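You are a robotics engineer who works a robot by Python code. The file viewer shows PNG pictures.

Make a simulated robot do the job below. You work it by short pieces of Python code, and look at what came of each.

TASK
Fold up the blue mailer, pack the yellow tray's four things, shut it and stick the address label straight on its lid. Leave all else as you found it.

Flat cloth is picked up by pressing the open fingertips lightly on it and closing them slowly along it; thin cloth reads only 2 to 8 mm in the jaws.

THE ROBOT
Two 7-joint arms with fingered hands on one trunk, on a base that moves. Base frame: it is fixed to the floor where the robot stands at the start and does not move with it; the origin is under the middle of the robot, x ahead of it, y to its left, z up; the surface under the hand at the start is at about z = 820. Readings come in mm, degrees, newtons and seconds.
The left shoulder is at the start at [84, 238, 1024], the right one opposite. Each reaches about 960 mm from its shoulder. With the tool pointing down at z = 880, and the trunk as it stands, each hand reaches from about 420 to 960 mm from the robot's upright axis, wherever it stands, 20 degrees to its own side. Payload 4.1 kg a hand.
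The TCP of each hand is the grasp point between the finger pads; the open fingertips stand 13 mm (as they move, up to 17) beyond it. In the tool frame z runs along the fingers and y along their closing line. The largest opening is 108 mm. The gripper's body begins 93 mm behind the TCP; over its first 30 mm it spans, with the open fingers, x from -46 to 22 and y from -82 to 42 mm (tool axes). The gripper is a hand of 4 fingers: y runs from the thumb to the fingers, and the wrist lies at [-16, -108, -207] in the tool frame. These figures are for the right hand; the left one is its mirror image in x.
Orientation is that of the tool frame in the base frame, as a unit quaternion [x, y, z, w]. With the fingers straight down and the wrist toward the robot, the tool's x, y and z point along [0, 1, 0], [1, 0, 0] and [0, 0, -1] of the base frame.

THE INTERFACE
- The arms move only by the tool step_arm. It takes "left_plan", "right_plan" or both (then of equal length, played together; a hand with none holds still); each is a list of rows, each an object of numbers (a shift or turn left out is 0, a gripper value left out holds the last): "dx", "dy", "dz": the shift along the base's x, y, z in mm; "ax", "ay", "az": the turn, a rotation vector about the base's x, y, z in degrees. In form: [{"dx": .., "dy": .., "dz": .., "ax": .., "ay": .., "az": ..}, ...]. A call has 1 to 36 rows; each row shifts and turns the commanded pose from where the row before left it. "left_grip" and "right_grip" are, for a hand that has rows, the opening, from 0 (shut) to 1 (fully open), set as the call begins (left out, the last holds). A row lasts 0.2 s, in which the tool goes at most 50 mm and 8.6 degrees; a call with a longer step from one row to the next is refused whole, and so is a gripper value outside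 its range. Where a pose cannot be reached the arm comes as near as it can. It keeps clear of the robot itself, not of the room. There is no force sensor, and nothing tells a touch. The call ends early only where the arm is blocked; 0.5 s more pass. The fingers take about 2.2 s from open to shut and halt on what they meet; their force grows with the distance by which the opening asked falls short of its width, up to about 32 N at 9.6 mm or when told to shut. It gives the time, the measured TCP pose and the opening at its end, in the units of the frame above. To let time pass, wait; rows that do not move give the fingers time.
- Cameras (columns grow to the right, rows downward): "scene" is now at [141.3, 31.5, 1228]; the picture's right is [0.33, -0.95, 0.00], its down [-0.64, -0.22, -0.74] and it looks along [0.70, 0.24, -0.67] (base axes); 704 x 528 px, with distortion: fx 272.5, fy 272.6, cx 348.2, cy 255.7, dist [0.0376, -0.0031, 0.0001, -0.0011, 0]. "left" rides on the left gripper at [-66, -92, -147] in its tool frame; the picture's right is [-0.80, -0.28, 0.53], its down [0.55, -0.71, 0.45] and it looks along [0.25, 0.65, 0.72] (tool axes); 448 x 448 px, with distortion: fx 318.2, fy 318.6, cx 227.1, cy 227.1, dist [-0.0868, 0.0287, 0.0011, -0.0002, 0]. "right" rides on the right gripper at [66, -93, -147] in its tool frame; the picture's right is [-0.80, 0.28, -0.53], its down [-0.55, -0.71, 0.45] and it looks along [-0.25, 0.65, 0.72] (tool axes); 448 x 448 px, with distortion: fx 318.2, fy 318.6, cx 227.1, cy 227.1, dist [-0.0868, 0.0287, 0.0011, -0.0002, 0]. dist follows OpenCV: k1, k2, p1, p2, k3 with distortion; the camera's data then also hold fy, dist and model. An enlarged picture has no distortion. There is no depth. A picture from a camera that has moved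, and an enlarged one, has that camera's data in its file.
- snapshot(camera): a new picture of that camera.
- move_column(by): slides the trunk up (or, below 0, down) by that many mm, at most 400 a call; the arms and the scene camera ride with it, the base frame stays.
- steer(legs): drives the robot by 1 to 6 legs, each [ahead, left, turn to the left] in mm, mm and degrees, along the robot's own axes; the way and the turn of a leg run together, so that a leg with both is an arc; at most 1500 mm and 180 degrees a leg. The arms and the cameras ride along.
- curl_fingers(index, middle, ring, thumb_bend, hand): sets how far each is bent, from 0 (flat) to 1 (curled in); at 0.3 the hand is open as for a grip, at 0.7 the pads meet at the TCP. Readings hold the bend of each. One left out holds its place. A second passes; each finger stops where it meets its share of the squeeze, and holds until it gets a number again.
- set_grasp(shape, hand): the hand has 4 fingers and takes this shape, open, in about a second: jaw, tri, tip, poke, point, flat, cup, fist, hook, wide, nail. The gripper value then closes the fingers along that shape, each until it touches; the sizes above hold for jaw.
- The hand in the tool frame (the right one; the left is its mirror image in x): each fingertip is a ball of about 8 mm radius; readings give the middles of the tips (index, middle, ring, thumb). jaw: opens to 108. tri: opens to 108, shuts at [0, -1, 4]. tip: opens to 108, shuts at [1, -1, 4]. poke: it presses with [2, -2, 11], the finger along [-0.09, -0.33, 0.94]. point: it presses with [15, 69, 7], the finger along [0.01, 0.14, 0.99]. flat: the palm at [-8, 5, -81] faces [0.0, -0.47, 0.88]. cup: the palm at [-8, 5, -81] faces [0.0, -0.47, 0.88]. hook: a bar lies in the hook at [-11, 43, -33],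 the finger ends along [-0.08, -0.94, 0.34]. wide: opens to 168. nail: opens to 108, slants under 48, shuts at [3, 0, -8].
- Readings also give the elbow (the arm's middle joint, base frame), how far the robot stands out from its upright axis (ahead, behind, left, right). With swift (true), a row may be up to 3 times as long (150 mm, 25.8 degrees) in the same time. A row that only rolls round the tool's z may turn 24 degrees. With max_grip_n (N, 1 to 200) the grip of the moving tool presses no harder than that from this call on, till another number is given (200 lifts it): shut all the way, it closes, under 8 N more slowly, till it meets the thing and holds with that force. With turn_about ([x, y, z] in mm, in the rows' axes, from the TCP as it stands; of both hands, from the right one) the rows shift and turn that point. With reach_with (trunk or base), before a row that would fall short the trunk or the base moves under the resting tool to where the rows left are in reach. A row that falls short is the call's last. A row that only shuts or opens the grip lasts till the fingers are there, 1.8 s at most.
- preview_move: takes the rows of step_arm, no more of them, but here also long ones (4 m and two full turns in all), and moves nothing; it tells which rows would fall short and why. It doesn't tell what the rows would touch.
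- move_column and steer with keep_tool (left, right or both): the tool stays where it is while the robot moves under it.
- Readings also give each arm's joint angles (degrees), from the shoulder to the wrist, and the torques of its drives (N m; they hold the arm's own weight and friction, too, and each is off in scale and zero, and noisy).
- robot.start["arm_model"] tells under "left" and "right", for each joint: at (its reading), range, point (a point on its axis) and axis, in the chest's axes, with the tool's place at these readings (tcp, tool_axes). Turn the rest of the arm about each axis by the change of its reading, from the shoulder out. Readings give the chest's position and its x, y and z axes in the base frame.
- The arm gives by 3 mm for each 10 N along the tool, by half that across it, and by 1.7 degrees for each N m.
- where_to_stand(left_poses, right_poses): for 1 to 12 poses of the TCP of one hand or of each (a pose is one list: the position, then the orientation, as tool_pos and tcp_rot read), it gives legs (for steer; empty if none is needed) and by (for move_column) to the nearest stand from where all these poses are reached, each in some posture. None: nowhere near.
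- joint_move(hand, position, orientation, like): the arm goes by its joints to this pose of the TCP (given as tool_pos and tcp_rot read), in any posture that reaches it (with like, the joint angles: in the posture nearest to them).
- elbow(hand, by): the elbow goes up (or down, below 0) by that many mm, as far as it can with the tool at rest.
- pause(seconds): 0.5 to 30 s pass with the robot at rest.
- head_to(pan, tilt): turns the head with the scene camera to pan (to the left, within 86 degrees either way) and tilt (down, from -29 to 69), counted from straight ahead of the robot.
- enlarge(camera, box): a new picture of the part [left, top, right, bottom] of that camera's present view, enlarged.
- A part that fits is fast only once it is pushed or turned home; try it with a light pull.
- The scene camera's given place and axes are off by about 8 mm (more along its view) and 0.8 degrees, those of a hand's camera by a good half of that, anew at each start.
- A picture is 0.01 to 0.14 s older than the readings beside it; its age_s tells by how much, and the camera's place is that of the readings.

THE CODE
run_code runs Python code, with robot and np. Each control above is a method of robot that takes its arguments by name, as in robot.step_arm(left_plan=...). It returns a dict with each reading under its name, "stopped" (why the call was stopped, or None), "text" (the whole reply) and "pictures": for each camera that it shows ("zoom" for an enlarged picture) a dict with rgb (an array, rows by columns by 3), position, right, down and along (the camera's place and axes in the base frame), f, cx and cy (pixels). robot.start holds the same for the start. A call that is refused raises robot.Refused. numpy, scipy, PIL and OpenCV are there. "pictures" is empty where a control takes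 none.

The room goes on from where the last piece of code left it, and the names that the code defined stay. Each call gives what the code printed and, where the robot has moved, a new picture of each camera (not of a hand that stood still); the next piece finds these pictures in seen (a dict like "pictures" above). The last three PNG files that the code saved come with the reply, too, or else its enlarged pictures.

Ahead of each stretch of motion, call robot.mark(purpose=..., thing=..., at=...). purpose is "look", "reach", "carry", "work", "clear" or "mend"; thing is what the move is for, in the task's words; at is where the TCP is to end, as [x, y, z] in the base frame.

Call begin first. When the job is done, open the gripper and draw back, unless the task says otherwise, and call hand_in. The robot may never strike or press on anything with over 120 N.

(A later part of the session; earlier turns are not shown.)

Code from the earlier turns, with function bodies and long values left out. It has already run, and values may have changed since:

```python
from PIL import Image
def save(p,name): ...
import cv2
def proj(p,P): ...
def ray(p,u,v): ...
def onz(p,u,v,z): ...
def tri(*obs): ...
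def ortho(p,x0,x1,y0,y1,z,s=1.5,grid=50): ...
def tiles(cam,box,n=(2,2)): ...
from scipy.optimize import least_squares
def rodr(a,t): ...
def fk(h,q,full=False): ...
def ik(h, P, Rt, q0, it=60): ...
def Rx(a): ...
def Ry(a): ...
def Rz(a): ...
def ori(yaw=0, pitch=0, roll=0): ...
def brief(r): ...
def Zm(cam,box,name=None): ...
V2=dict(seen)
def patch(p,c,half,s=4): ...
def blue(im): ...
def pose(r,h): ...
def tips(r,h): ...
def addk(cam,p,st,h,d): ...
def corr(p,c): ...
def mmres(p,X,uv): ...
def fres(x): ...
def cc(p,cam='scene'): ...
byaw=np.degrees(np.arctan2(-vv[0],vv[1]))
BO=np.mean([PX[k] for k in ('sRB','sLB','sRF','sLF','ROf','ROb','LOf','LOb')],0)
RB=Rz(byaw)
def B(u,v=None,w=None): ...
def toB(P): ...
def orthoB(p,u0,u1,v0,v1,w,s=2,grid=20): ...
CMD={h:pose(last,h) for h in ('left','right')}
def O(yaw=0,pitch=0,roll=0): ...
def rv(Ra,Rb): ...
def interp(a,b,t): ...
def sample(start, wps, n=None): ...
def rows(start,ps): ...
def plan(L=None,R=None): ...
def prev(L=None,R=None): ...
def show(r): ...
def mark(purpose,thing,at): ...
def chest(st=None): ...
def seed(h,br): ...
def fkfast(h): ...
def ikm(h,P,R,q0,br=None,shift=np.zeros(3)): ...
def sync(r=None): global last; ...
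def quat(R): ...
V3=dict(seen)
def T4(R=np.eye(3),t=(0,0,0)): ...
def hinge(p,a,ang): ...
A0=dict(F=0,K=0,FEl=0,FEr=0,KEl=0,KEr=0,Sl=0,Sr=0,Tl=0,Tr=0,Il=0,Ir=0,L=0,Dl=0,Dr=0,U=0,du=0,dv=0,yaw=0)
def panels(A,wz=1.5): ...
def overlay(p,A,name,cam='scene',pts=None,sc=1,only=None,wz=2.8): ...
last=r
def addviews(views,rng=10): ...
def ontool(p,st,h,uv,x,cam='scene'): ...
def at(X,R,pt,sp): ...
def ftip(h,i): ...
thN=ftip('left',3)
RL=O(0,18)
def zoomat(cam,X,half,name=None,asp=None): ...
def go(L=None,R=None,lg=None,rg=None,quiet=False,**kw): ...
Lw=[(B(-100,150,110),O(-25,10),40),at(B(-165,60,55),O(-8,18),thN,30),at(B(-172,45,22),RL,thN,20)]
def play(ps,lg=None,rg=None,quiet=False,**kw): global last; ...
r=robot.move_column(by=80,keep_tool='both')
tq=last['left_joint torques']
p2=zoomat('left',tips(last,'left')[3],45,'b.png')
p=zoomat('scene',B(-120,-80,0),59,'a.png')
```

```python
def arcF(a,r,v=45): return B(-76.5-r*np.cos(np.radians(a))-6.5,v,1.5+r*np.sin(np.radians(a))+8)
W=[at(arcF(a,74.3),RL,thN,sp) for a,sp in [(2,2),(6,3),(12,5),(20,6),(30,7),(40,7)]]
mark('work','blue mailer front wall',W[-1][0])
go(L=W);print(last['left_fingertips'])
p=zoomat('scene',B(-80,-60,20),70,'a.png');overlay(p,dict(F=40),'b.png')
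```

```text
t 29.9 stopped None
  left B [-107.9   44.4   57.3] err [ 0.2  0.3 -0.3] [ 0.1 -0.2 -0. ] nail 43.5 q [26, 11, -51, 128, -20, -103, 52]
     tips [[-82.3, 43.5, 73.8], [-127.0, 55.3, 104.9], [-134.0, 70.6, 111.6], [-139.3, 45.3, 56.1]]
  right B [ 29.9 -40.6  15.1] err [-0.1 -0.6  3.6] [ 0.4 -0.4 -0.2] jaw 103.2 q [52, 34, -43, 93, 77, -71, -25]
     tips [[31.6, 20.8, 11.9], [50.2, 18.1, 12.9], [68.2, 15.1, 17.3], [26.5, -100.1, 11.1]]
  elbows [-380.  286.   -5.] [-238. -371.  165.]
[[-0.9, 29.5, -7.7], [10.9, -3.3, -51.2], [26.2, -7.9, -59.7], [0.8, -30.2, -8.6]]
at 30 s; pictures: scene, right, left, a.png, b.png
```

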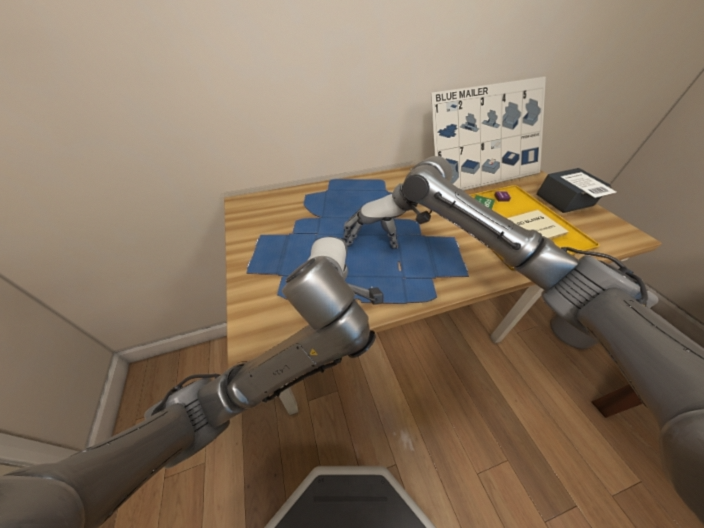

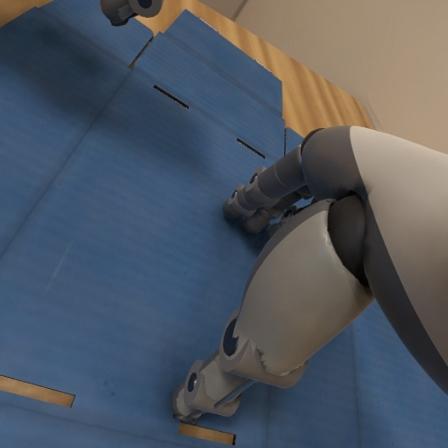

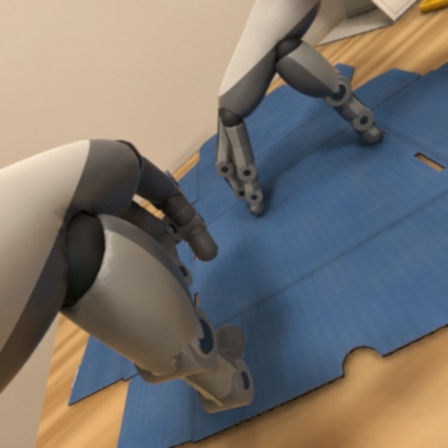

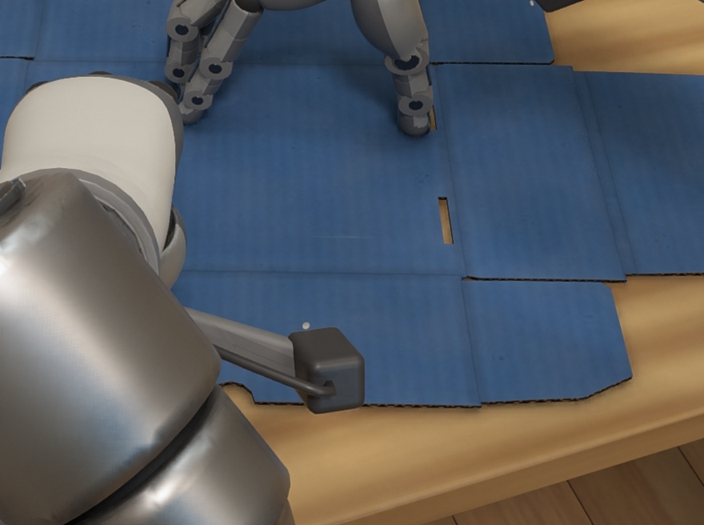

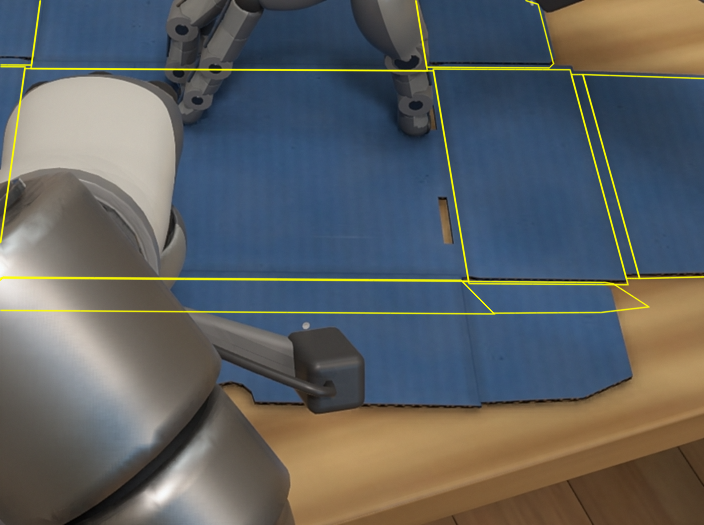

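```python
def bluemask(im):
    im=im.astype(np.float32);return np.clip(((im[...,2]-im[...,0])/(im.sum(-1)+30)-0.03)/0.10,0,1)
from scipy.ndimage import map_coordinates
FREE={'F':[1],'U':[0,1,2,3,4,5,6]}
for n in 'lr': FREE.update({'FE'+n:[2,3,4],'KE'+n:[2,3,4],'I'+n:[0,1,2],'D'+n:[1,2,3,4,5]})
def autofit(A,keys,pics,edges=None,rng=(12,6,3),wz=2.8,verbose=True):
    A={**A0,**A};edges=edges or FREE
    for R_ in rng:
        Pn=panels(A,wz);M=[]
        for cam,p in pics:
            q=cc(p,cam);bm=bluemask(p['rgb']);H,W=bm.shape
            for n,es in edges.items():
                P=Pn[n];cen=proj(q,B(P.mean(0)))
                for e in es:
                    a,b=P[e],P[(e+1)%len(P)];Ln=np.linalg.norm(b-a)
                    for t in np.linspace(0.12,0.88,max(2,int(Ln/8))):
                        X=B(a+(b-a)*t);dep=(X-q['position'])@q['along']
                        if dep<30: continue
                        uv=proj(q,X);d=proj(q,X+RB@(b-a)/Ln)-uv;d/=np.linalg.norm(d);nn=np.array([d[1],-d[0]])
                        if nn@(uv-cen)<0: nn=-nn
                        k=q['f']/dep;s=np.arange(-R_*k,R_*k,0.5);pts=uv+s[:,None]*nn
                        if pts.min()<1 or pts[:,0].max()>W-2 or pts[:,1].max()>H-2: continue
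                        val=map_coordinates(bm,[pts[:,1],pts[:,0]],order=1)
                        ii=np.where((val[:-1]>=.5)&(val[1:]<.5))[0]
                        if len(ii)!=1 or val[:3].min()<.7: continue
                        c=p['rgb'][int(pts[-1,1]),int(pts[-1,0])].astype(float)
                        if (c[0]-c[2])/(c.sum()+30)<0.12: continue
                        M.append((q,n,e,t,pts[ii[0]]+0.25*nn,nn,k))
        def f(x):
            Pn=panels({**A,**dict(zip(keys,x))},wz)
            return np.array([(proj(q,B(Pn[n][e]*(1-t)+Pn[n][(e+1)%len(Pn[n])]*t))-uv)@nn/k for q,n,e,t,uv,nn,k in M]+list(0.01*(x-x0)))
        x0=np.array([A[k] for k in keys],float);s=least_squares(f,x0+1e-3,loss='soft_l1',f_scale=0.5,diff_step=None);A.update(zip(keys,s.x))
    if verbose: print({k:round(float(A[k]),1) for k in keys},'n',len(M),'med',np.median(np.abs(s.fun)).round(2))
    return A
pa=Zm('scene',[370,215,490,320]);pb=Zm('scene',[235,205,355,310]);pc=Zm('scene',[290,170,410,250]);pl=Zm('left',[200,250,448,448],'b.png')
A=autofit(dict(du=3,yaw=-0.5),['du','dv','yaw','F'],[('scene',pa),('scene',pb),('scene',pc)])
A2=autofit(A,['F'],[('left',pl)])
overlay(pa,A,'a.png');overlay(pl,A,'b.png','left',sc=1.5);overlay(pb,A,'c.png')
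```

```text
{'du': 5.0, 'dv': -0.6, 'yaw': -0.6, 'F': 1.1} n 202 med 0.36
{'F': -0.1} n 18 med 0.07
at 30 s; pictures: a.png, b.png, c.png
```

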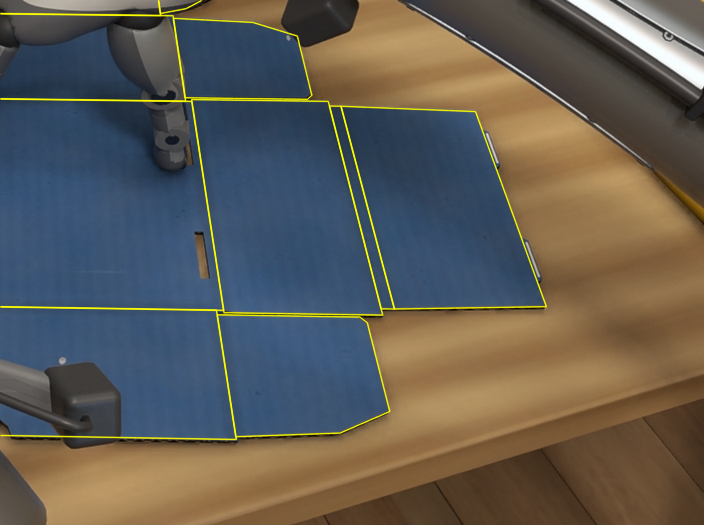

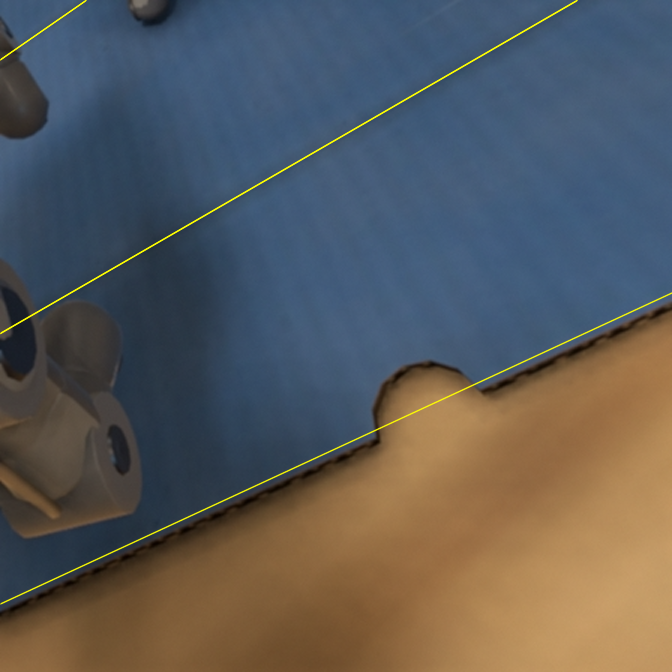

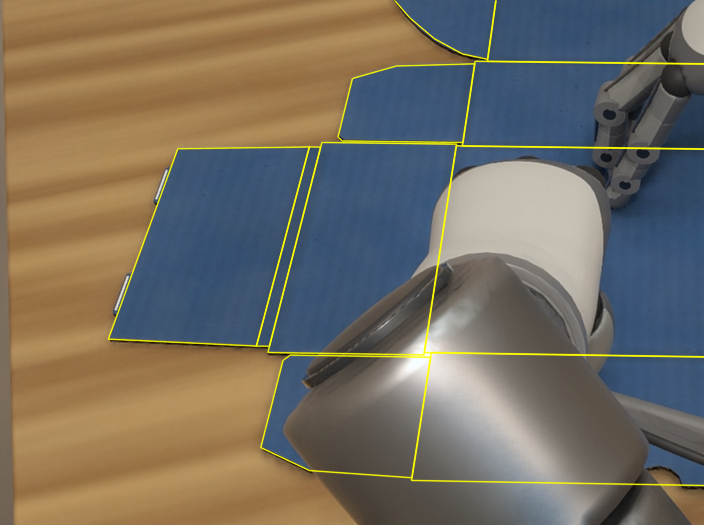

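```python
print(last['right_fingertips'],last['right_joint torques'])
def rebase(A):
    global BO,RB,byaw
    BO=B(A['du'],A['dv'],0);byaw+=A['yaw'];RB=Rz(byaw);return {**A,'du':0,'dv':0,'yaw':0}
A=rebase({**A,'F':0})
RL=O(0,18)
mark('mend','blue mailer front wall',at(B(-158.5,45,8),RL,thN,1)[0])
go(L=[at(B(-164,45,25),RL,thN,20),at(B(-166,45,12),RL,thN,8),at(B(-164,45,8),RL,thN,3),at(B(-158.8,45,8),RL,thN,2)],R=[(CMD['right'][0]+[0,0,-3.5],CMD['right'][1],2)])
print(last['left_fingertips'],last['right_fingertips'])
def look1(tag=''):
    pa=Zm('scene',[370,215,490,320]);pb=Zm('scene',[235,205,355,310]);pc=Zm('scene',[290,170,410,250])
    return [('scene',pa),('scene',pb),('scene',pc)]
pp=look1();A1=autofit(A,['du','dv','yaw','F'],pp)
def arcF(a,r,v=45): return B(-76.5-r*np.cos(np.radians(a))-8.4,v,1.5+r*np.sin(np.radians(a))+7.7)
go(L=[at(arcF(5,73.9),RL,thN,3)]);print(last['left_fingertips'],last['right_fingertips'])
pp=look1();A1=autofit(A,['du','dv','yaw','F'],pp)
overlay(pp[0][1],A1,'a.png');p2=zoomat('left',tips(last,'left')[3],70,'b.png');overlay(p2,A1,'b.png','left',sc=1.5)
```

```text
[[9.2, 60.7, 4.7], [-9.6, 61.3, 3.8], [-27.8, 61.7, -0.5], [-7.2, -59.2, 2.6]] [27.96, 5.63, 6.18, 2.98, -0.34, -0.03, -0.01]
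t 32.0 stopped None
  left B [-127.7   43.2    9.5] err [-0.8 -0.9  1.1] [-0.1  0.2  0.1] nail 45.2 q [21, 14, -55, 126, -23, -97, 56]
     tips [[-102.0, 42.4, 25.8], [-146.5, 54.2, 57.2], [-153.5, 69.5, 63.9], [-161.0, 44.8, 8.4]]
  right B [ 25.3 -39.3  14.9] err [-0.2 -0.2  6.9] [ 0.3 -0.7 -0.2] jaw 100.9 q [52, 34, -43, 93, 77, -71, -26]
     tips [[26.4, 22.2, 11.6], [45.0, 19.6, 12.7], [62.9, 16.9, 17.2], [22.1, -97.9, 11.3]]
  elbows [-423.  302.  -18.] [-242. -371.  163.]
[[-0.9, 29.5, -7.7], [10.9, -3.3, -51.2], [26.2, -7.9, -59.7], [1.7, -32.0, -9.1]] [[9.2, 60.7, 4.7], [-9.6, 61.3, 3.8], [-27.8, 61.7, -0.5], [-6.6, -58.4, 2.3]]
{'du': -0.1, 'dv': 0.1, 'yaw': -0.0, 'F': 0.9} n 214 med 0.35
t 34.9 stopped None
  left B [-126.8   43.3   14.2] err [-0.2 -0.8 -1.8] [ 0.1 -0.   0.3] nail 42.4 q [21, 14, -55, 126, -23, -97, 55]
     tips [[-101.2, 42.5, 30.6], [-145.9, 54.0, 61.9], [-152.9, 69.3, 68.6], [-158.0, 44.1, 13.5]]
  right B [ 24.3 -40.   13.4] err [-1.2 -1.   5.4] [ 0.3 -0.5 -0.1] jaw 100.9 q [52, 34, -43, 93, 77, -71, -26]
     tips [[25.2, 21.4, 10.1], [43.8, 18.9, 11.1], [61.8, 16.2, 15.6], [21.2, -98.7, 9.8]]
  elbows [-422.  302.  -18.] [-242. -371.  163.]
[[-0.9, 29.5, -7.7], [10.9, -3.3, -51.2], [26.2, -7.9, -59.7], [1.0, -29.8, -9.0]] [[9.2, 60.7, 4.7], [-9.6, 61.3, 3.8], [-27.8, 61.7, -0.5], [-6.6, -58.4, 2.3]]
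{'du': 3.7, 'dv': 0.7, 'yaw': -1.1, 'F': 3.4} n 215 med 0.34
at 37 s; pictures: scene, left, a.png, b.png
```

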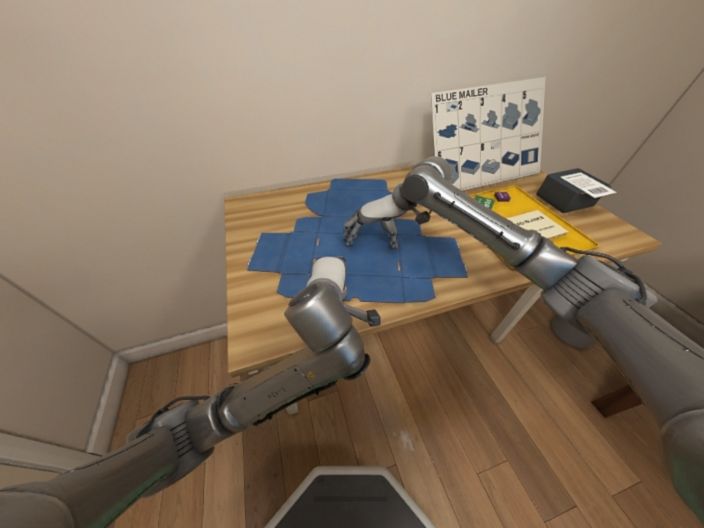

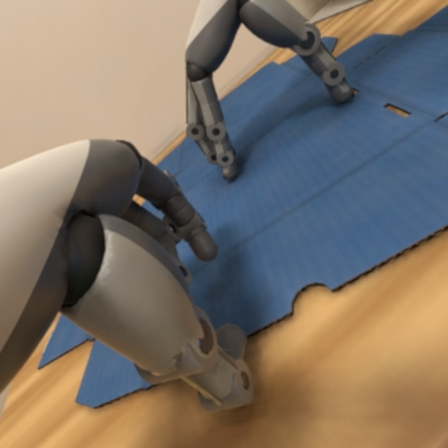

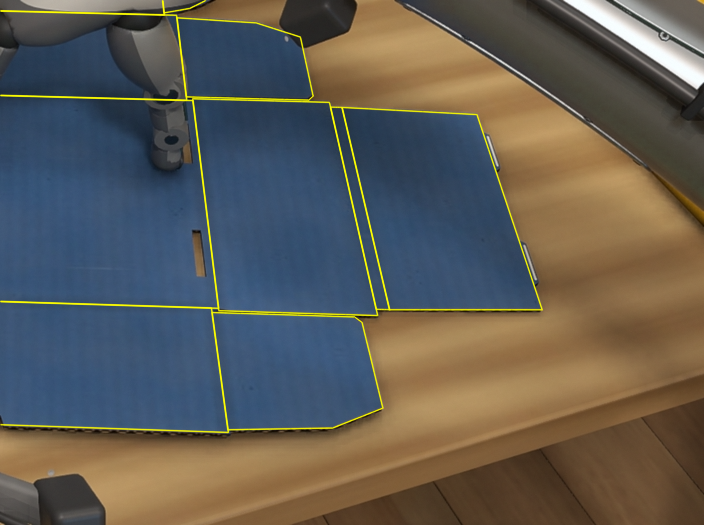

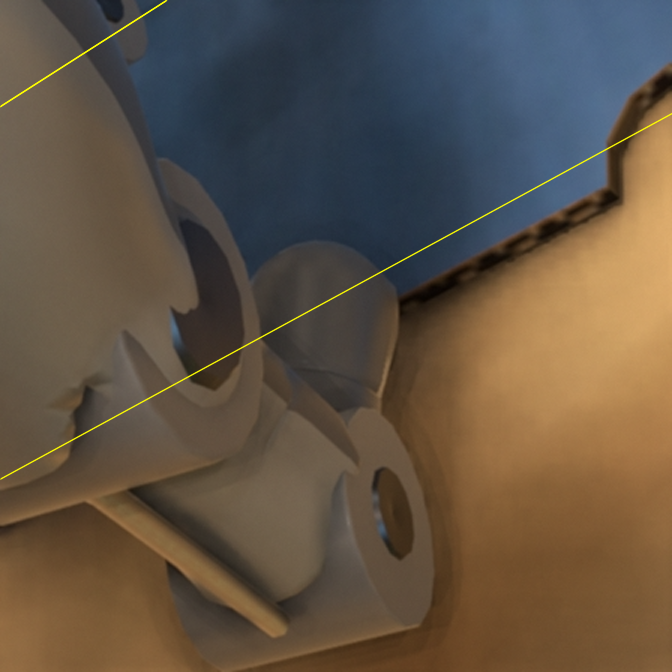

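```python
r=robot.snapshot(camera='right');print({k:r[k] for k in r if k not in('pictures','text')}.keys())
pp=look1();A1=autofit(A1,['du','dv','yaw','F'],pp)
pr=Zm('right',[0,0,300,300]);A2=autofit(A1,['du','dv','F'],[('right',pr)]);overlay(pr,A1,'a.png','right',sc=2)
pn=Zm('scene',[340,265,458,330],'b.png')
pl=Zm('left',[280,250,370,340]);Image.fromarray(cv2.resize(pl['rgb'],None,fx=1.5,fy=1.5)).save('c.png')
```

```text
dict_keys(['stopped', 'taken'])
{'du': 3.7, 'dv': 0.6, 'yaw': -1.2, 'F': 0.8} n 214 med 0.35
{'du': 3.4, 'dv': 4.0, 'F': 1.9} n 44 med 0.27
at 42 s; pictures: a.png, b.png, c.png
```

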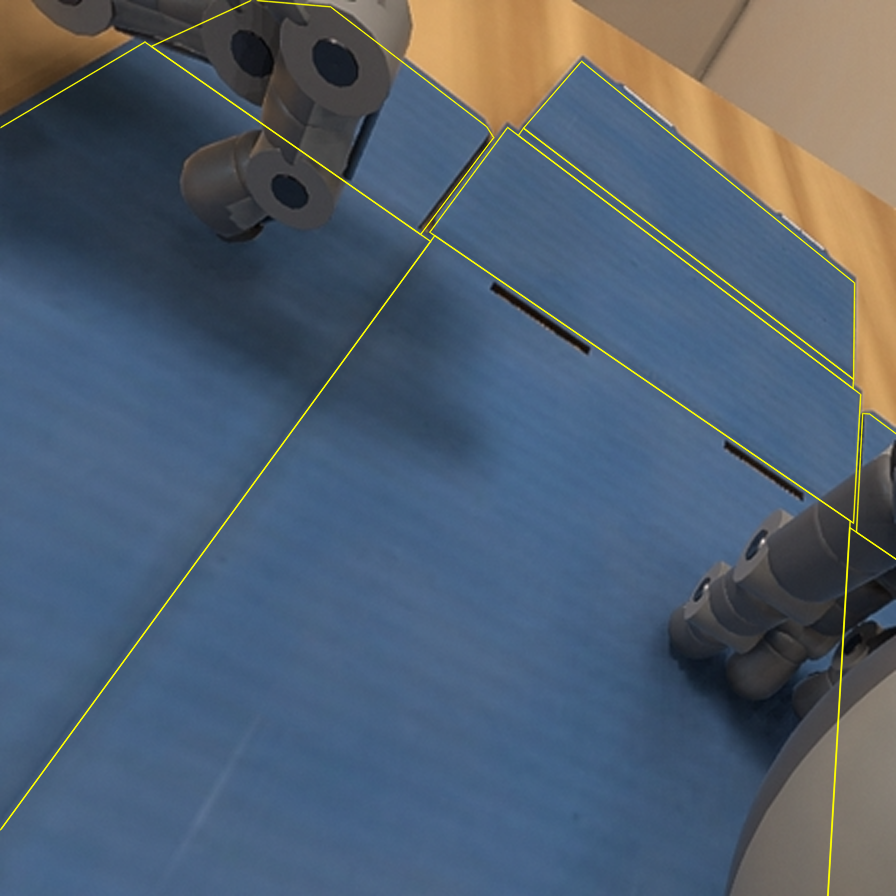

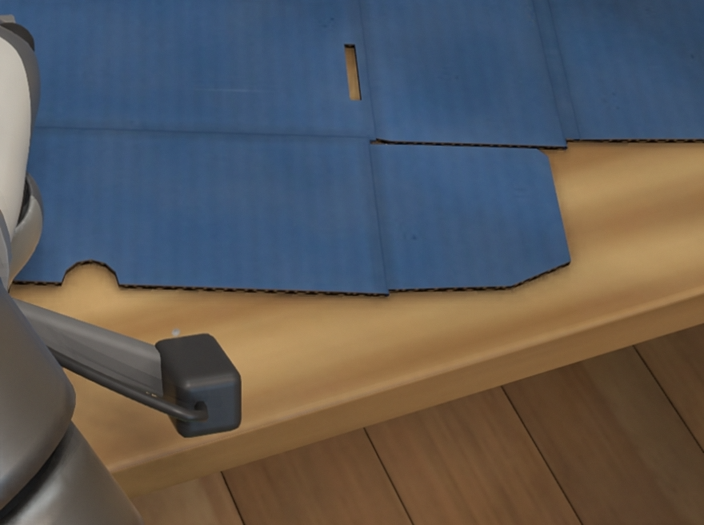

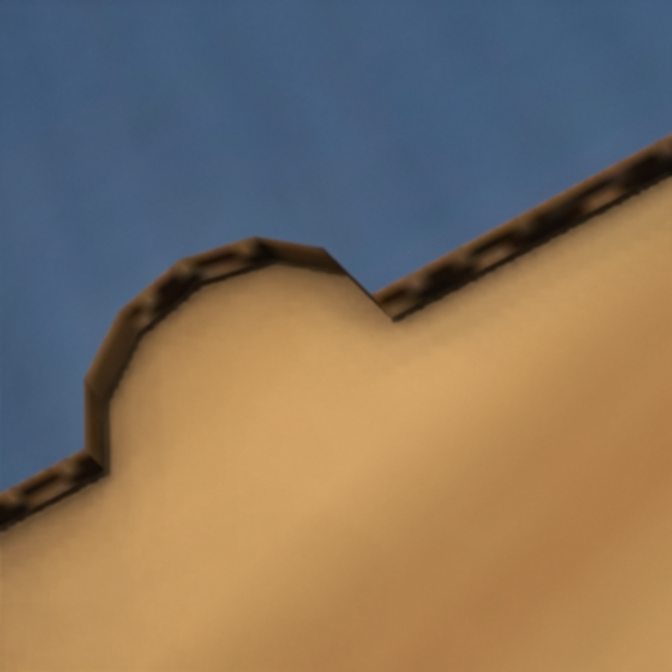

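```python
A=rebase({**A1,'F':0})
def seq(h,poses):  # explicit one-row-per-pose plan
    return {h:[(np.array(p[0],float),p[1]) for p in poses]}
def prevps(ps):
    r=robot.preview_move(**{h+'_plan':rows(CMD[h],p[:36]) for h,p in ps.items()});return r['text']
def run(ps,**kw):
    n=max(len(p) for p in ps.values());ps={h:p+[p[-1]]*(n-len(p)) for h,p in ps.items()}
    q=ps if n<=36 else {h:[p[int(round(i))] for i in np.linspace(0,n-1,36)] for h,p in ps.items()}
    t=prevps(q)
    if not t.startswith('every row'): raise RuntimeError(t)
    return play(ps,**kw)
RL=O(0,8)
def arcF(a,v=45):
    r=76.5-(4+3*a/90);s=5*min(1,a/40)
    return B(-76.5+s-r*np.cos(np.radians(a))-6.4,v,r*np.sin(np.radians(a))+9.7)
X=[B(-168,45,16),B(-168,45,10),B(-166,45,7),B(-162,45,7),B(-158,45,7),B(-155.4,45,7.5)]+[arcF(a) for a in (3,10,20,32,45,58,72,86,98)]
ps=[at(X[0],O(0,12),thN,1)]+[at(x,RL,thN,1) for x in X[1:]]
mark('mend','blue mailer front wall',ps[-1][0])
run(seq('left',ps));print(last['left_fingertips'])
pa=Zm('scene',[330,205,490,325],'a.png')
```

```text
t 45.3 stopped stopped in row 12 (left hand): the arm was blocked; the commanded pose is now the measured one
  left B [-103.5   42.6   46.9] err [-66.7  -1.5 -26.2] [ 0.1 -0.1  0.1] nail 43.6 q [32, 13, -47, 125, -5, -108, 53]
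     tips [[-75.4, 41.7, 58.7], [-114.1, 53.3, 97.1], [-119.9, 68.6, 104.9], [-134.3, 43.5, 51.6]]
  right B [ 20.9 -40.3  13.7] err [-1.7 -1.1  5.7] [ 0.5 -0.6 -0.2] jaw 100.5 q [52, 34, -43, 93, 77, -71, -26]
     tips [[20.7, 21.2, 10.6], [38.4, 18.0, 10.3], [57.4, 16.6, 16.2], [19.7, -97.4, 10.3]]
Traceback (most recent call last):
  File "code30", line 20, in <module>
    run(seq('left',ps));print(last['left_fingertips'])
    ~~~^^^^^^^^^^^^^^^^
  File "code30", line 12, in run
    return play(ps,**kw)
  File "code23", line 14, in play
    show(r); raise RuntimeError('stopped: '+str(r['stopped']))
             ^^^^^^^^^^^^^^^^^^^^^^^^^^^^^^^^^^^^^^^^^^^^^^^^^
RuntimeError: stopped: stopped in row 12 (left hand): the arm was blocked; the commanded pose is now the measured one
at 45 s; pictures: scene, left
```

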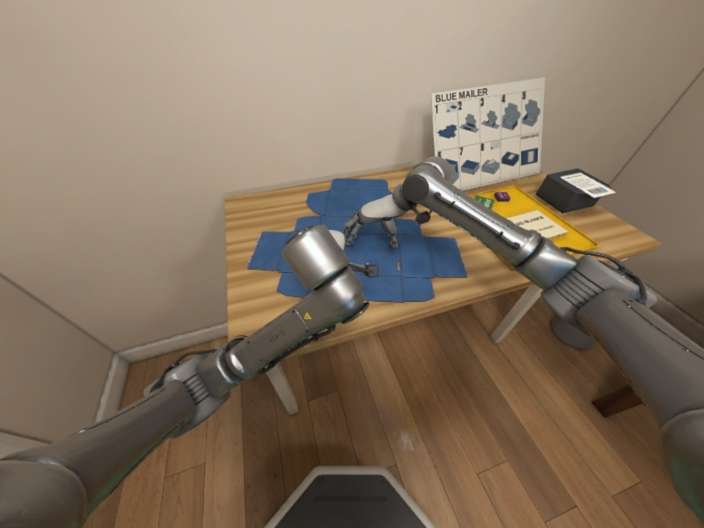

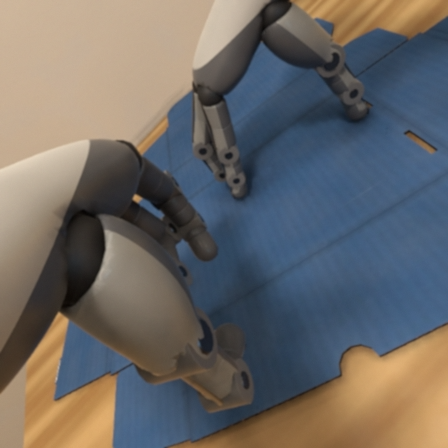

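```python
print(last['text']);CMD['left']=pose(last,'left')
s=cc(V3['scene']);TC=[onz(s,*uv,820) for uv in [(227,371),(224,195)]];s2=cc(V2['scene']);TC.append(onz(s2,693,264,820))
print([toB(t) for t in TC],toB(last['left_elbow']))
def armpts(h,q):
    cp,cR=chest();P,R,pts,axs=fk(h,q,True);return cp+pts@cR.T
print(toB(armpts('left',last['left_joint angles'])))
pp=look1();A1=autofit({**A,'du':3},['du','dv','yaw','F'],pp)
overlay(pp[0][1],A1,'a.png');Zm('scene',[130,290,330,440],'b.png')
```

```text
clock: 45.3
left_tool_pos: [386.8, 563.9, 866.9]
left_tcp_rot: [0.757, 0.65, 0.047, 0.053]
left_gripper_width: 43.6
left_shape: nail
left_bend: [0.61, 0.93, 0.95, 0.3]
left_fingertips: [[-0.9, 29.5, -7.7], [10.9, -3.3, -51.2], [26.2, -7.9, -59.7], [1.0, -29.8, -9.0]]
left_joint angles: [31.5, 12.6, -46.7, 124.9, -4.7, -107.9, 52.9]
left_joint torques: [16.43, -4.05, 3.93, 4.81, -1.32, 0.73, 0.0]
left_elbow: [169.5, 838.3, 836.9]
right_tool_pos: [497.0, 462.9, 833.7]
right_tcp_rot: [0.15, 0.989, 0.013, 0.007]
right_gripper_width: 100.5
right_shape: jaw
right_bend: [0.3, 0.31, 0.3, 0.36]
right_fingertips: [[9.2, 60.7, 4.7], [-8.8, 60.1, 5.2], [-27.8, 61.7, -0.5], [-7.2, -56.7, 1.9]]
right_joint angles: [52.5, 33.6, -42.8, 92.7, 77.0, -70.6, -25.7]
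right_joint torques: [30.1, 5.28, 7.35, 3.02, -0.52, 0.49, -0.02]
right_elbow: [189.2, 170.6, 983.0]
left joints allow a turn about the tool's z of: [280.0, -30.0]
trunk travel left (down, up): [-653.0, 287.0]
robot x, y, heading: [-160.5, 594.7, -6.3]
stands out: [723.0, 289.0, 360.0, 465.0]
chest position: [-160.5, 593.6, 1145.7]
chest axes: [[0.9937, -0.1123, -0.0012], [0.1123, 0.9937, 0.0003], [0.0012, -0.0005, 1.0]]
head pan, tilt: [0.1, 46.0]
stopped in row 12 (left hand): the arm was blocked; the commanded pose is now the measured one
[array([-319.66,  233.85,    0.  ]), array([242.78, 442.28,   0.  ]), array([  72.63, -812.13,    0.  ])] [-360.4   280.35   16.9 ]
[[-589.9   154.58  326.47]
 [-581.57  227.66  329.71]
 [-522.36  250.42  233.89]
 [-365.76  278.56   15.94]
 [-322.11  188.99   63.22]
 [-243.6    57.33  239.76]
 [-204.58   57.57  201.08]]
{'du': 1.4, 'dv': 0.5, 'yaw': -0.6, 'F': 0.6} n 211 med 0.36
at 49 s; pictures: a.png, b.png
```

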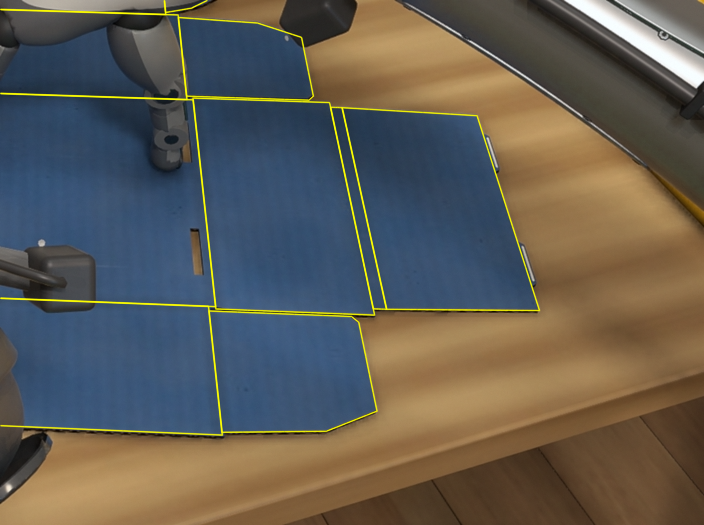

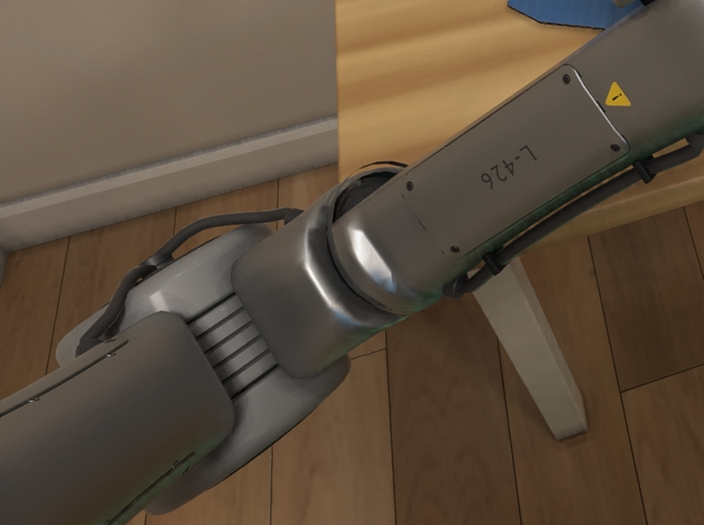

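```python
A=rebase({**A1,'F':0})
mark('mend','blue mailer',CMD['left'][0]+[-100,65,120])
r=robot.move_column(by=120);sync(r)
r=robot.steer(legs=[[-100,45,-2.5]]);sync(r);show(r);print(r['robot x, y, heading'],byaw,toB(chest()[0]),toB(r['left_elbow']),toB(r['right_elbow']))
print([toB(t) for t in TC])
```

```text
t 53.1 stopped None
  left B [-201.7   59.7  166.6] err [0. 0. 0.] [0. 0. 0.] nail 43.6 q [32, 13, -47, 125, -5, -108, 53]
     tips [[-173.6, 57.9, 178.3], [-211.8, 70.9, 216.8], [-217.0, 86.4, 224.6], [-232.4, 61.6, 171.4]]
  right B [-78.7 -26.1 131.9] err [0. 0. 0.] [0. 0. 0.] jaw 106.4 q [52, 34, -43, 93, 77, -71, -26]
     tips [[-76.9, 35.4, 128.7], [-57.8, 32.2, 130.6], [-40.4, 29.7, 134.1], [-82.7, -87.9, 129.0]]
[-253.5, 651.6, -9.0] -9.40606933831819 [-745.91   22.12  446.1 ] [-454.3  306.1  136.7] [-350.93 -356.42  281.  ]
[array([-323.41,  230.17,    0.  ]), array([236.91, 444.21,   0.  ]), array([  79.33, -811.83,    0.  ])]
at 53 s; pictures: scene, right, left
```

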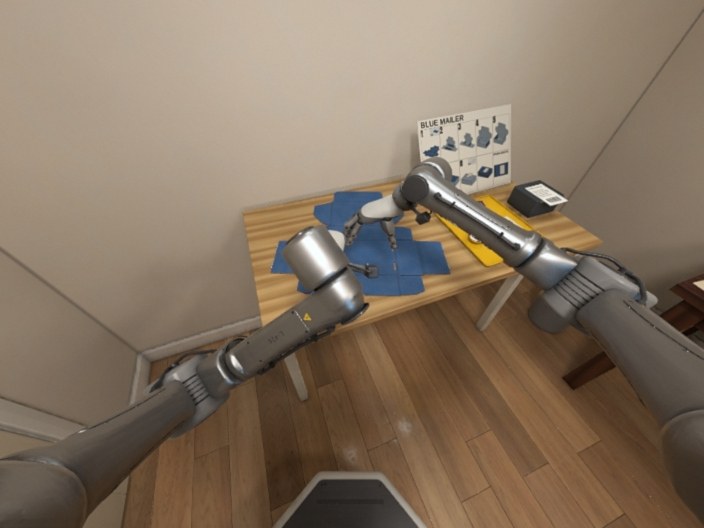

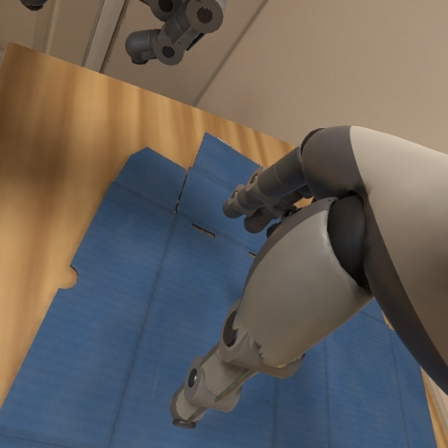

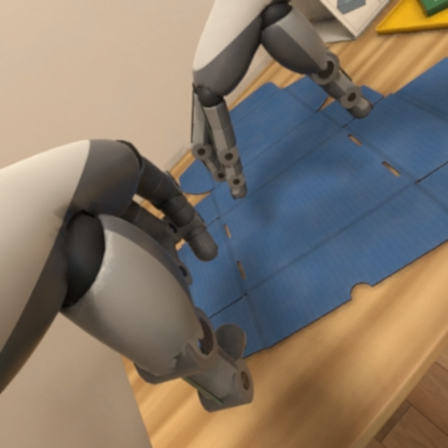

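```python
def simarm(h,ps,q=None):
    q=np.array(last[h+'_joint angles'] if q is None else q,float);cp,cR=chest();out=[]
    for P,R in ps:
        q,e,a=ik(h,cR.T@(P-cp),cR.T@R,q,it=12);out.append((q.copy(),armpts(h,q)))
    return out
TO=TC[0];TA=(TC[1]-TC[0]);TB=(TC[2]-TC[0]);TLa=np.linalg.norm(TA);TLb=np.linalg.norm(TB);TA=TA/TLa;TB=TB/TLb
def tabdist(X):
    d=X-TO;a=d@TA;b=d@TB
    return np.sqrt(max(-a,0,a-TLa)**2+max(-b,0,b-TLb)**2+max(d[2],0,-30-d[2])**2)
def armclear(h,ps):
    o=simarm(h,ps);m=1e9
    for q,pts in o:
        for t in np.linspace(0,1,6): m=min(m,tabdist(pts[3]*(1-t)+pts[5]*t))
    return round(m),o[-1][0].round()
mark('reach','blue mailer',B(30,40,12))
robot.set_grasp(shape='jaw',hand='left');last=robot.set_grasp(shape='nail',hand='right')
Lw=[(B(-140,130,140),O(-30,4),30),(B(0,70,60),O(-75,1),35),(B(25,40,25),O(-80,1),15),(B(25,40,16),O(-80,1),8),(B(25,40,12.3),O(-80,1),3)]
Rw=[(B(-130,-130,130),O(55,5),30),(B(-250,-130,90),O(20,12),20)]
ps=plan(Lw,Rw);print(armclear('left',ps['left']),armclear('right',ps['right']))
go(L=Lw,R=Rw,rg=0.40)
print(last['right_fingertips'],last['left_fingertips'])
```

```text
(218, array([ 69.,   8., -46.,  25.,  89., -62., -67.])) (318, array([ 15.,  46., -49., 136.,   4., -71.,  52.]))
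Traceback (most recent call last):
  File "code33", line 21, in <module>
    go(L=Lw,R=Rw,rg=0.40)
    ~~^^^^^^^^^^^^^^^^^^^
  File "code22", line 6, in go
    if not t.startswith('every row'): raise RuntimeError(t)
                                      ^^^^^^^^^^^^^^^^^^^^^
RuntimeError: left hand would fall short: row 15 (row 15: the arm is stretched; short by 4.0 mm and 0.0 degrees; the last pose is in reach with the trunk moved by -50.0 mm; with reach_with the robot looks for a place from which the rows are in reach)
left fingertips at the last pose, as now bent (base frame): [[506.0, 481.0, 830.0], [525.0, 480.0, 830.0], [543.0, 480.0, 833.0], [521.0, 603.0, 830.0]]
right fingertips at the last pose, as now bent (base frame): [[274.0, 430.0, 920.0], [204.0, 407.0, 958.0], [202.0, 389.0, 963.0], [159.0, 401.0, 896.0]]
at 55 s; pictures: scene, left
```

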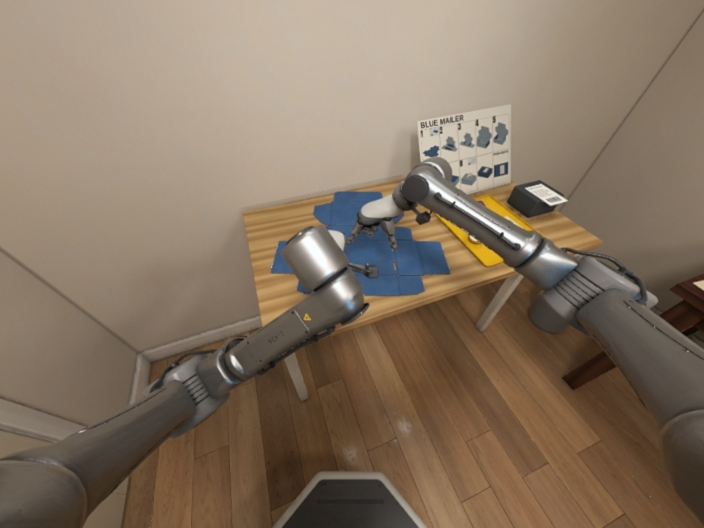

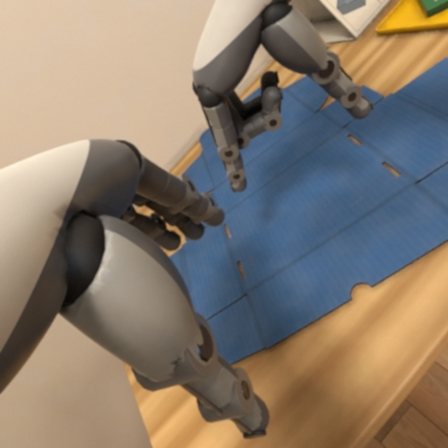

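```python
RH=O(-68,1)
Lw=[(B(-140,130,140),O(-30,4),30),(B(0,70,60),O(-64,1),35),(B(20,38,25),RH,15),(B(20,38,16),RH,8),(B(20,38,12.5),RH,3)]
go(L=Lw,R=Rw,rg=0.40)
mark('work','blue mailer (slide flaps over the table edge)',B(20-108,38+45,12.5))
go(L=[(B(20-8,38+3,12.5),RH,5),(B(20-100,38+42,12.5),RH,14),(B(20-108,38+45,12.5),RH,5)])
print(last['right_fingertips'],last['left_fingertips'])
def look2(boxes=((-170,90,-300,-60),(-170,90,60,300),(80,380,-190,190))):
    p=robot.snapshot(camera='scene')['pictures']['scene'];q=cc(p);out=[]
    for u0,u1,v0,v1 in boxes:
        uv=proj(q,B(np.array([[u,v,0] for u in (u0,u1) for v in (v0,v1)])));c=(uv.min(0)+uv.max(0))/2;hw=max(59,np.ptp(uv[:,0])/2,np.ptp(uv[:,1])/2*4/3)
        out.append(('scene',Zm('scene',[c[0]-hw,c[1]-hw*.75,c[0]+hw,c[1]+hw*.75])))
    return out
A=rebase({**A,'du':-108,'dv':45});pp=look2();A1=autofit(A,['du','dv','yaw'],pp,rng=(20,10,5,3))
overlay(pp[0][1],A1,'a.png');overlay(pp[1][1],A1,'b.png')
```

```text
t 59.1 stopped None
  left B [21.  38.4 14.1] err [1.  0.4 1.6] [-0.4 -0.5 -0.1] jaw 106.5 q [58, 13, -41, 50, 70, -58, -40]
     tips [[35.8, -21.4, 11.2], [51.5, -14.5, 11.9], [69.8, -8.3, 15.0], [4.3, 97.4, 10.5]]
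  right B [-252.7 -128.5   91.2] err [-2.7  1.5  1.2] [-0.1  0.1 -0.1] nail 43.2 q [8, 34, -38, 137, 5, -76, 37]
     tips [[-227.8, -119.4, 103.7], [-262.7, -142.2, 141.0], [-262.3, -160.3, 148.5], [-281.9, -139.5, 93.9]]
  elbows [-332.  266.  266.] [-602. -413.  125.]
t 61.8 stopped None
  left B [-88.2  84.1  14.3] err [-0.2  1.1  1.8] [-0.1 -0.2  0. ] jaw 104.5 q [40, 26, -41, 88, 60, -65, -22]
     tips [[-73.4, 24.4, 11.0], [-57.0, 29.8, 11.5], [-39.4, 37.6, 14.7], [-103.7, 144.9, 10.9]]
  right B [-252.4 -128.4   91.3] err [-2.4  1.6  1.3] [-0.1  0.1 -0.1] nail 43.2 q [8, 34, -38, 137, 5, -76, 37]
     tips [[-227.5, -119.4, 103.8], [-262.4, -142.2, 141.1], [-262.0, -160.2, 148.6], [-281.6, -139.5, 94.0]]
  elbows [-408.  380.  199.] [-599. -412.  125.]
[[0.0, 28.5, -6.8], [-9.6, -3.6, -51.6], [-26.7, -7.7, -60.1], [-0.4, -30.0, -9.1]] [[-8.7, 60.9, 4.5], [8.5, 62.0, 4.1], [27.8, 61.5, 0.9], [8.4, -62.2, 2.2]]
{'du': 52.8, 'dv': -79.3, 'yaw': 15.4} n 6 med 0.11
at 62 s; pictures: scene, right, left, a.png, b.png
```

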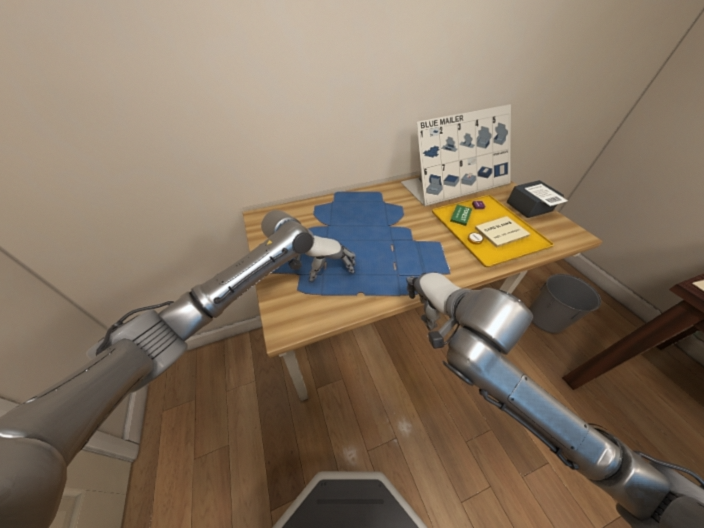

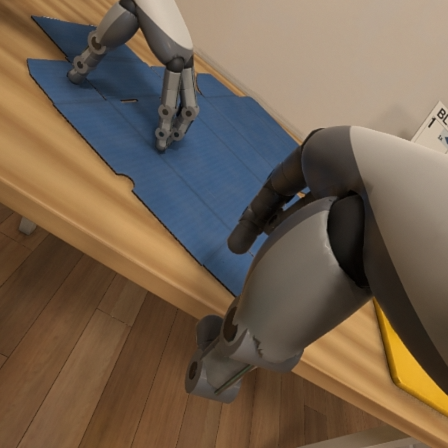

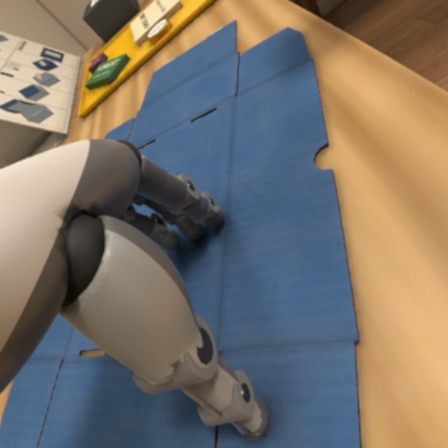

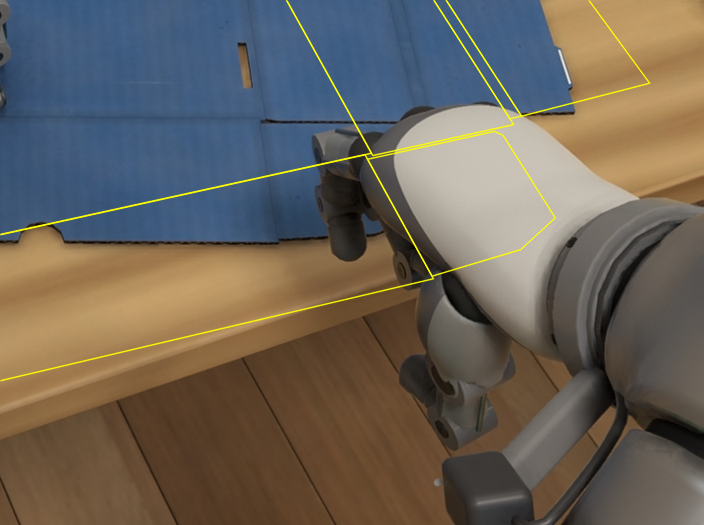

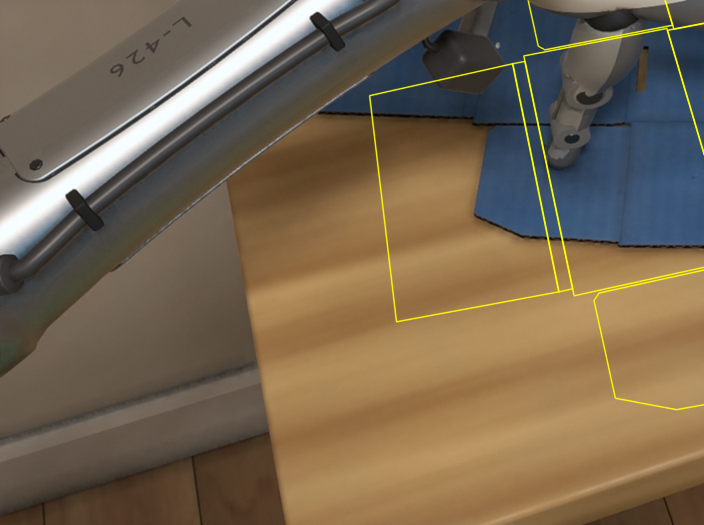

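```python
A=rebase({**A,'du':108,'dv':-45});pp=look2();A1=autofit(A,['du','dv','yaw'],pp);A=rebase(A1)
def fixcmd(h):
    CMD[h]=pose(last,h)
fixcmd('right')
ixL=np.array([-8.0,61.0,3.7]);ixN=ftip('right',0);thN_R=ftip('right',3)
RLh=O(-30,-8);RRh=O(15,-10)
Lw=[(CMD['left'][0]+[0,0,25],CMD['left'][1],15),at(B(85,215,40),RLh,ixL,35),at(B(93,225,16),RLh,ixL,12),at(B(93,225,7.3),RLh,ixL,4)]
Rw=[at(B(80,-197,50),RRh,ixN,35),at(B(95,-197,18),RRh,ixN,14),at(B(95,-197,9.3),RRh,ixN,4)]
ps=plan(Lw,Rw);print(armclear('left',ps['left']),armclear('right',ps['right']))
mark('mend','blue mailer (hook its back edges)',Rw[-1][0])
go(L=Lw,R=Rw)
p=zoomat('scene',B(80,-197,0),59);overlay(p,A,'a.png',pts=tips(last,'right'))
p=zoomat('right',tips(last,'right')[0],80);overlay(p,A,'b.png','right',pts=tips(last,'right')[:1],sc=1.5)
p=zoomat('left',tips(last,'left')[0],80);overlay(p,A,'c.png','left',pts=tips(last,'left')[:1],sc=1.5)
```

```text
{'du': 0.4, 'dv': -0.0, 'yaw': -0.0} n 198 med 0.25
(221, array([ 55.,  31., -48.,  57.,  61., -56.,  -2.])) (230, array([ 57.,  27., -51.,  49.,  54., -55.,  15.]))
t 65.6 stopped None
  left B [ 44.1 261.4  22.9] err [-1.1 -0.5  3.4] [ 0.1 -0.3 -0.3] jaw 104.6 q [50, 27, -36, 59, 51, -63, -6]
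     tips [[91.3, 223.8, 10.2], [101.6, 239.6, 10.2], [110.6, 254.7, 13.8], [-5.2, 299.8, 29.1]]
  right B [  68.6 -207.6    6.9] err [ 1.9 -3.1 -0.7] [-0.1 -0.1  0. ] nail 44.1 q [54, 23, -37, 49, 43, -60, 10]
     tips [[97.7, -199.9, 9.7], [76.2, -215.4, 58.4], [78.2, -232.5, 67.5], [41.7, -215.2, 21.0]]
  elbows [-359.  375.  255.] [-339. -289.  265.]
at 66 s; pictures: scene, right, left, a.png, b.png, c.png
```

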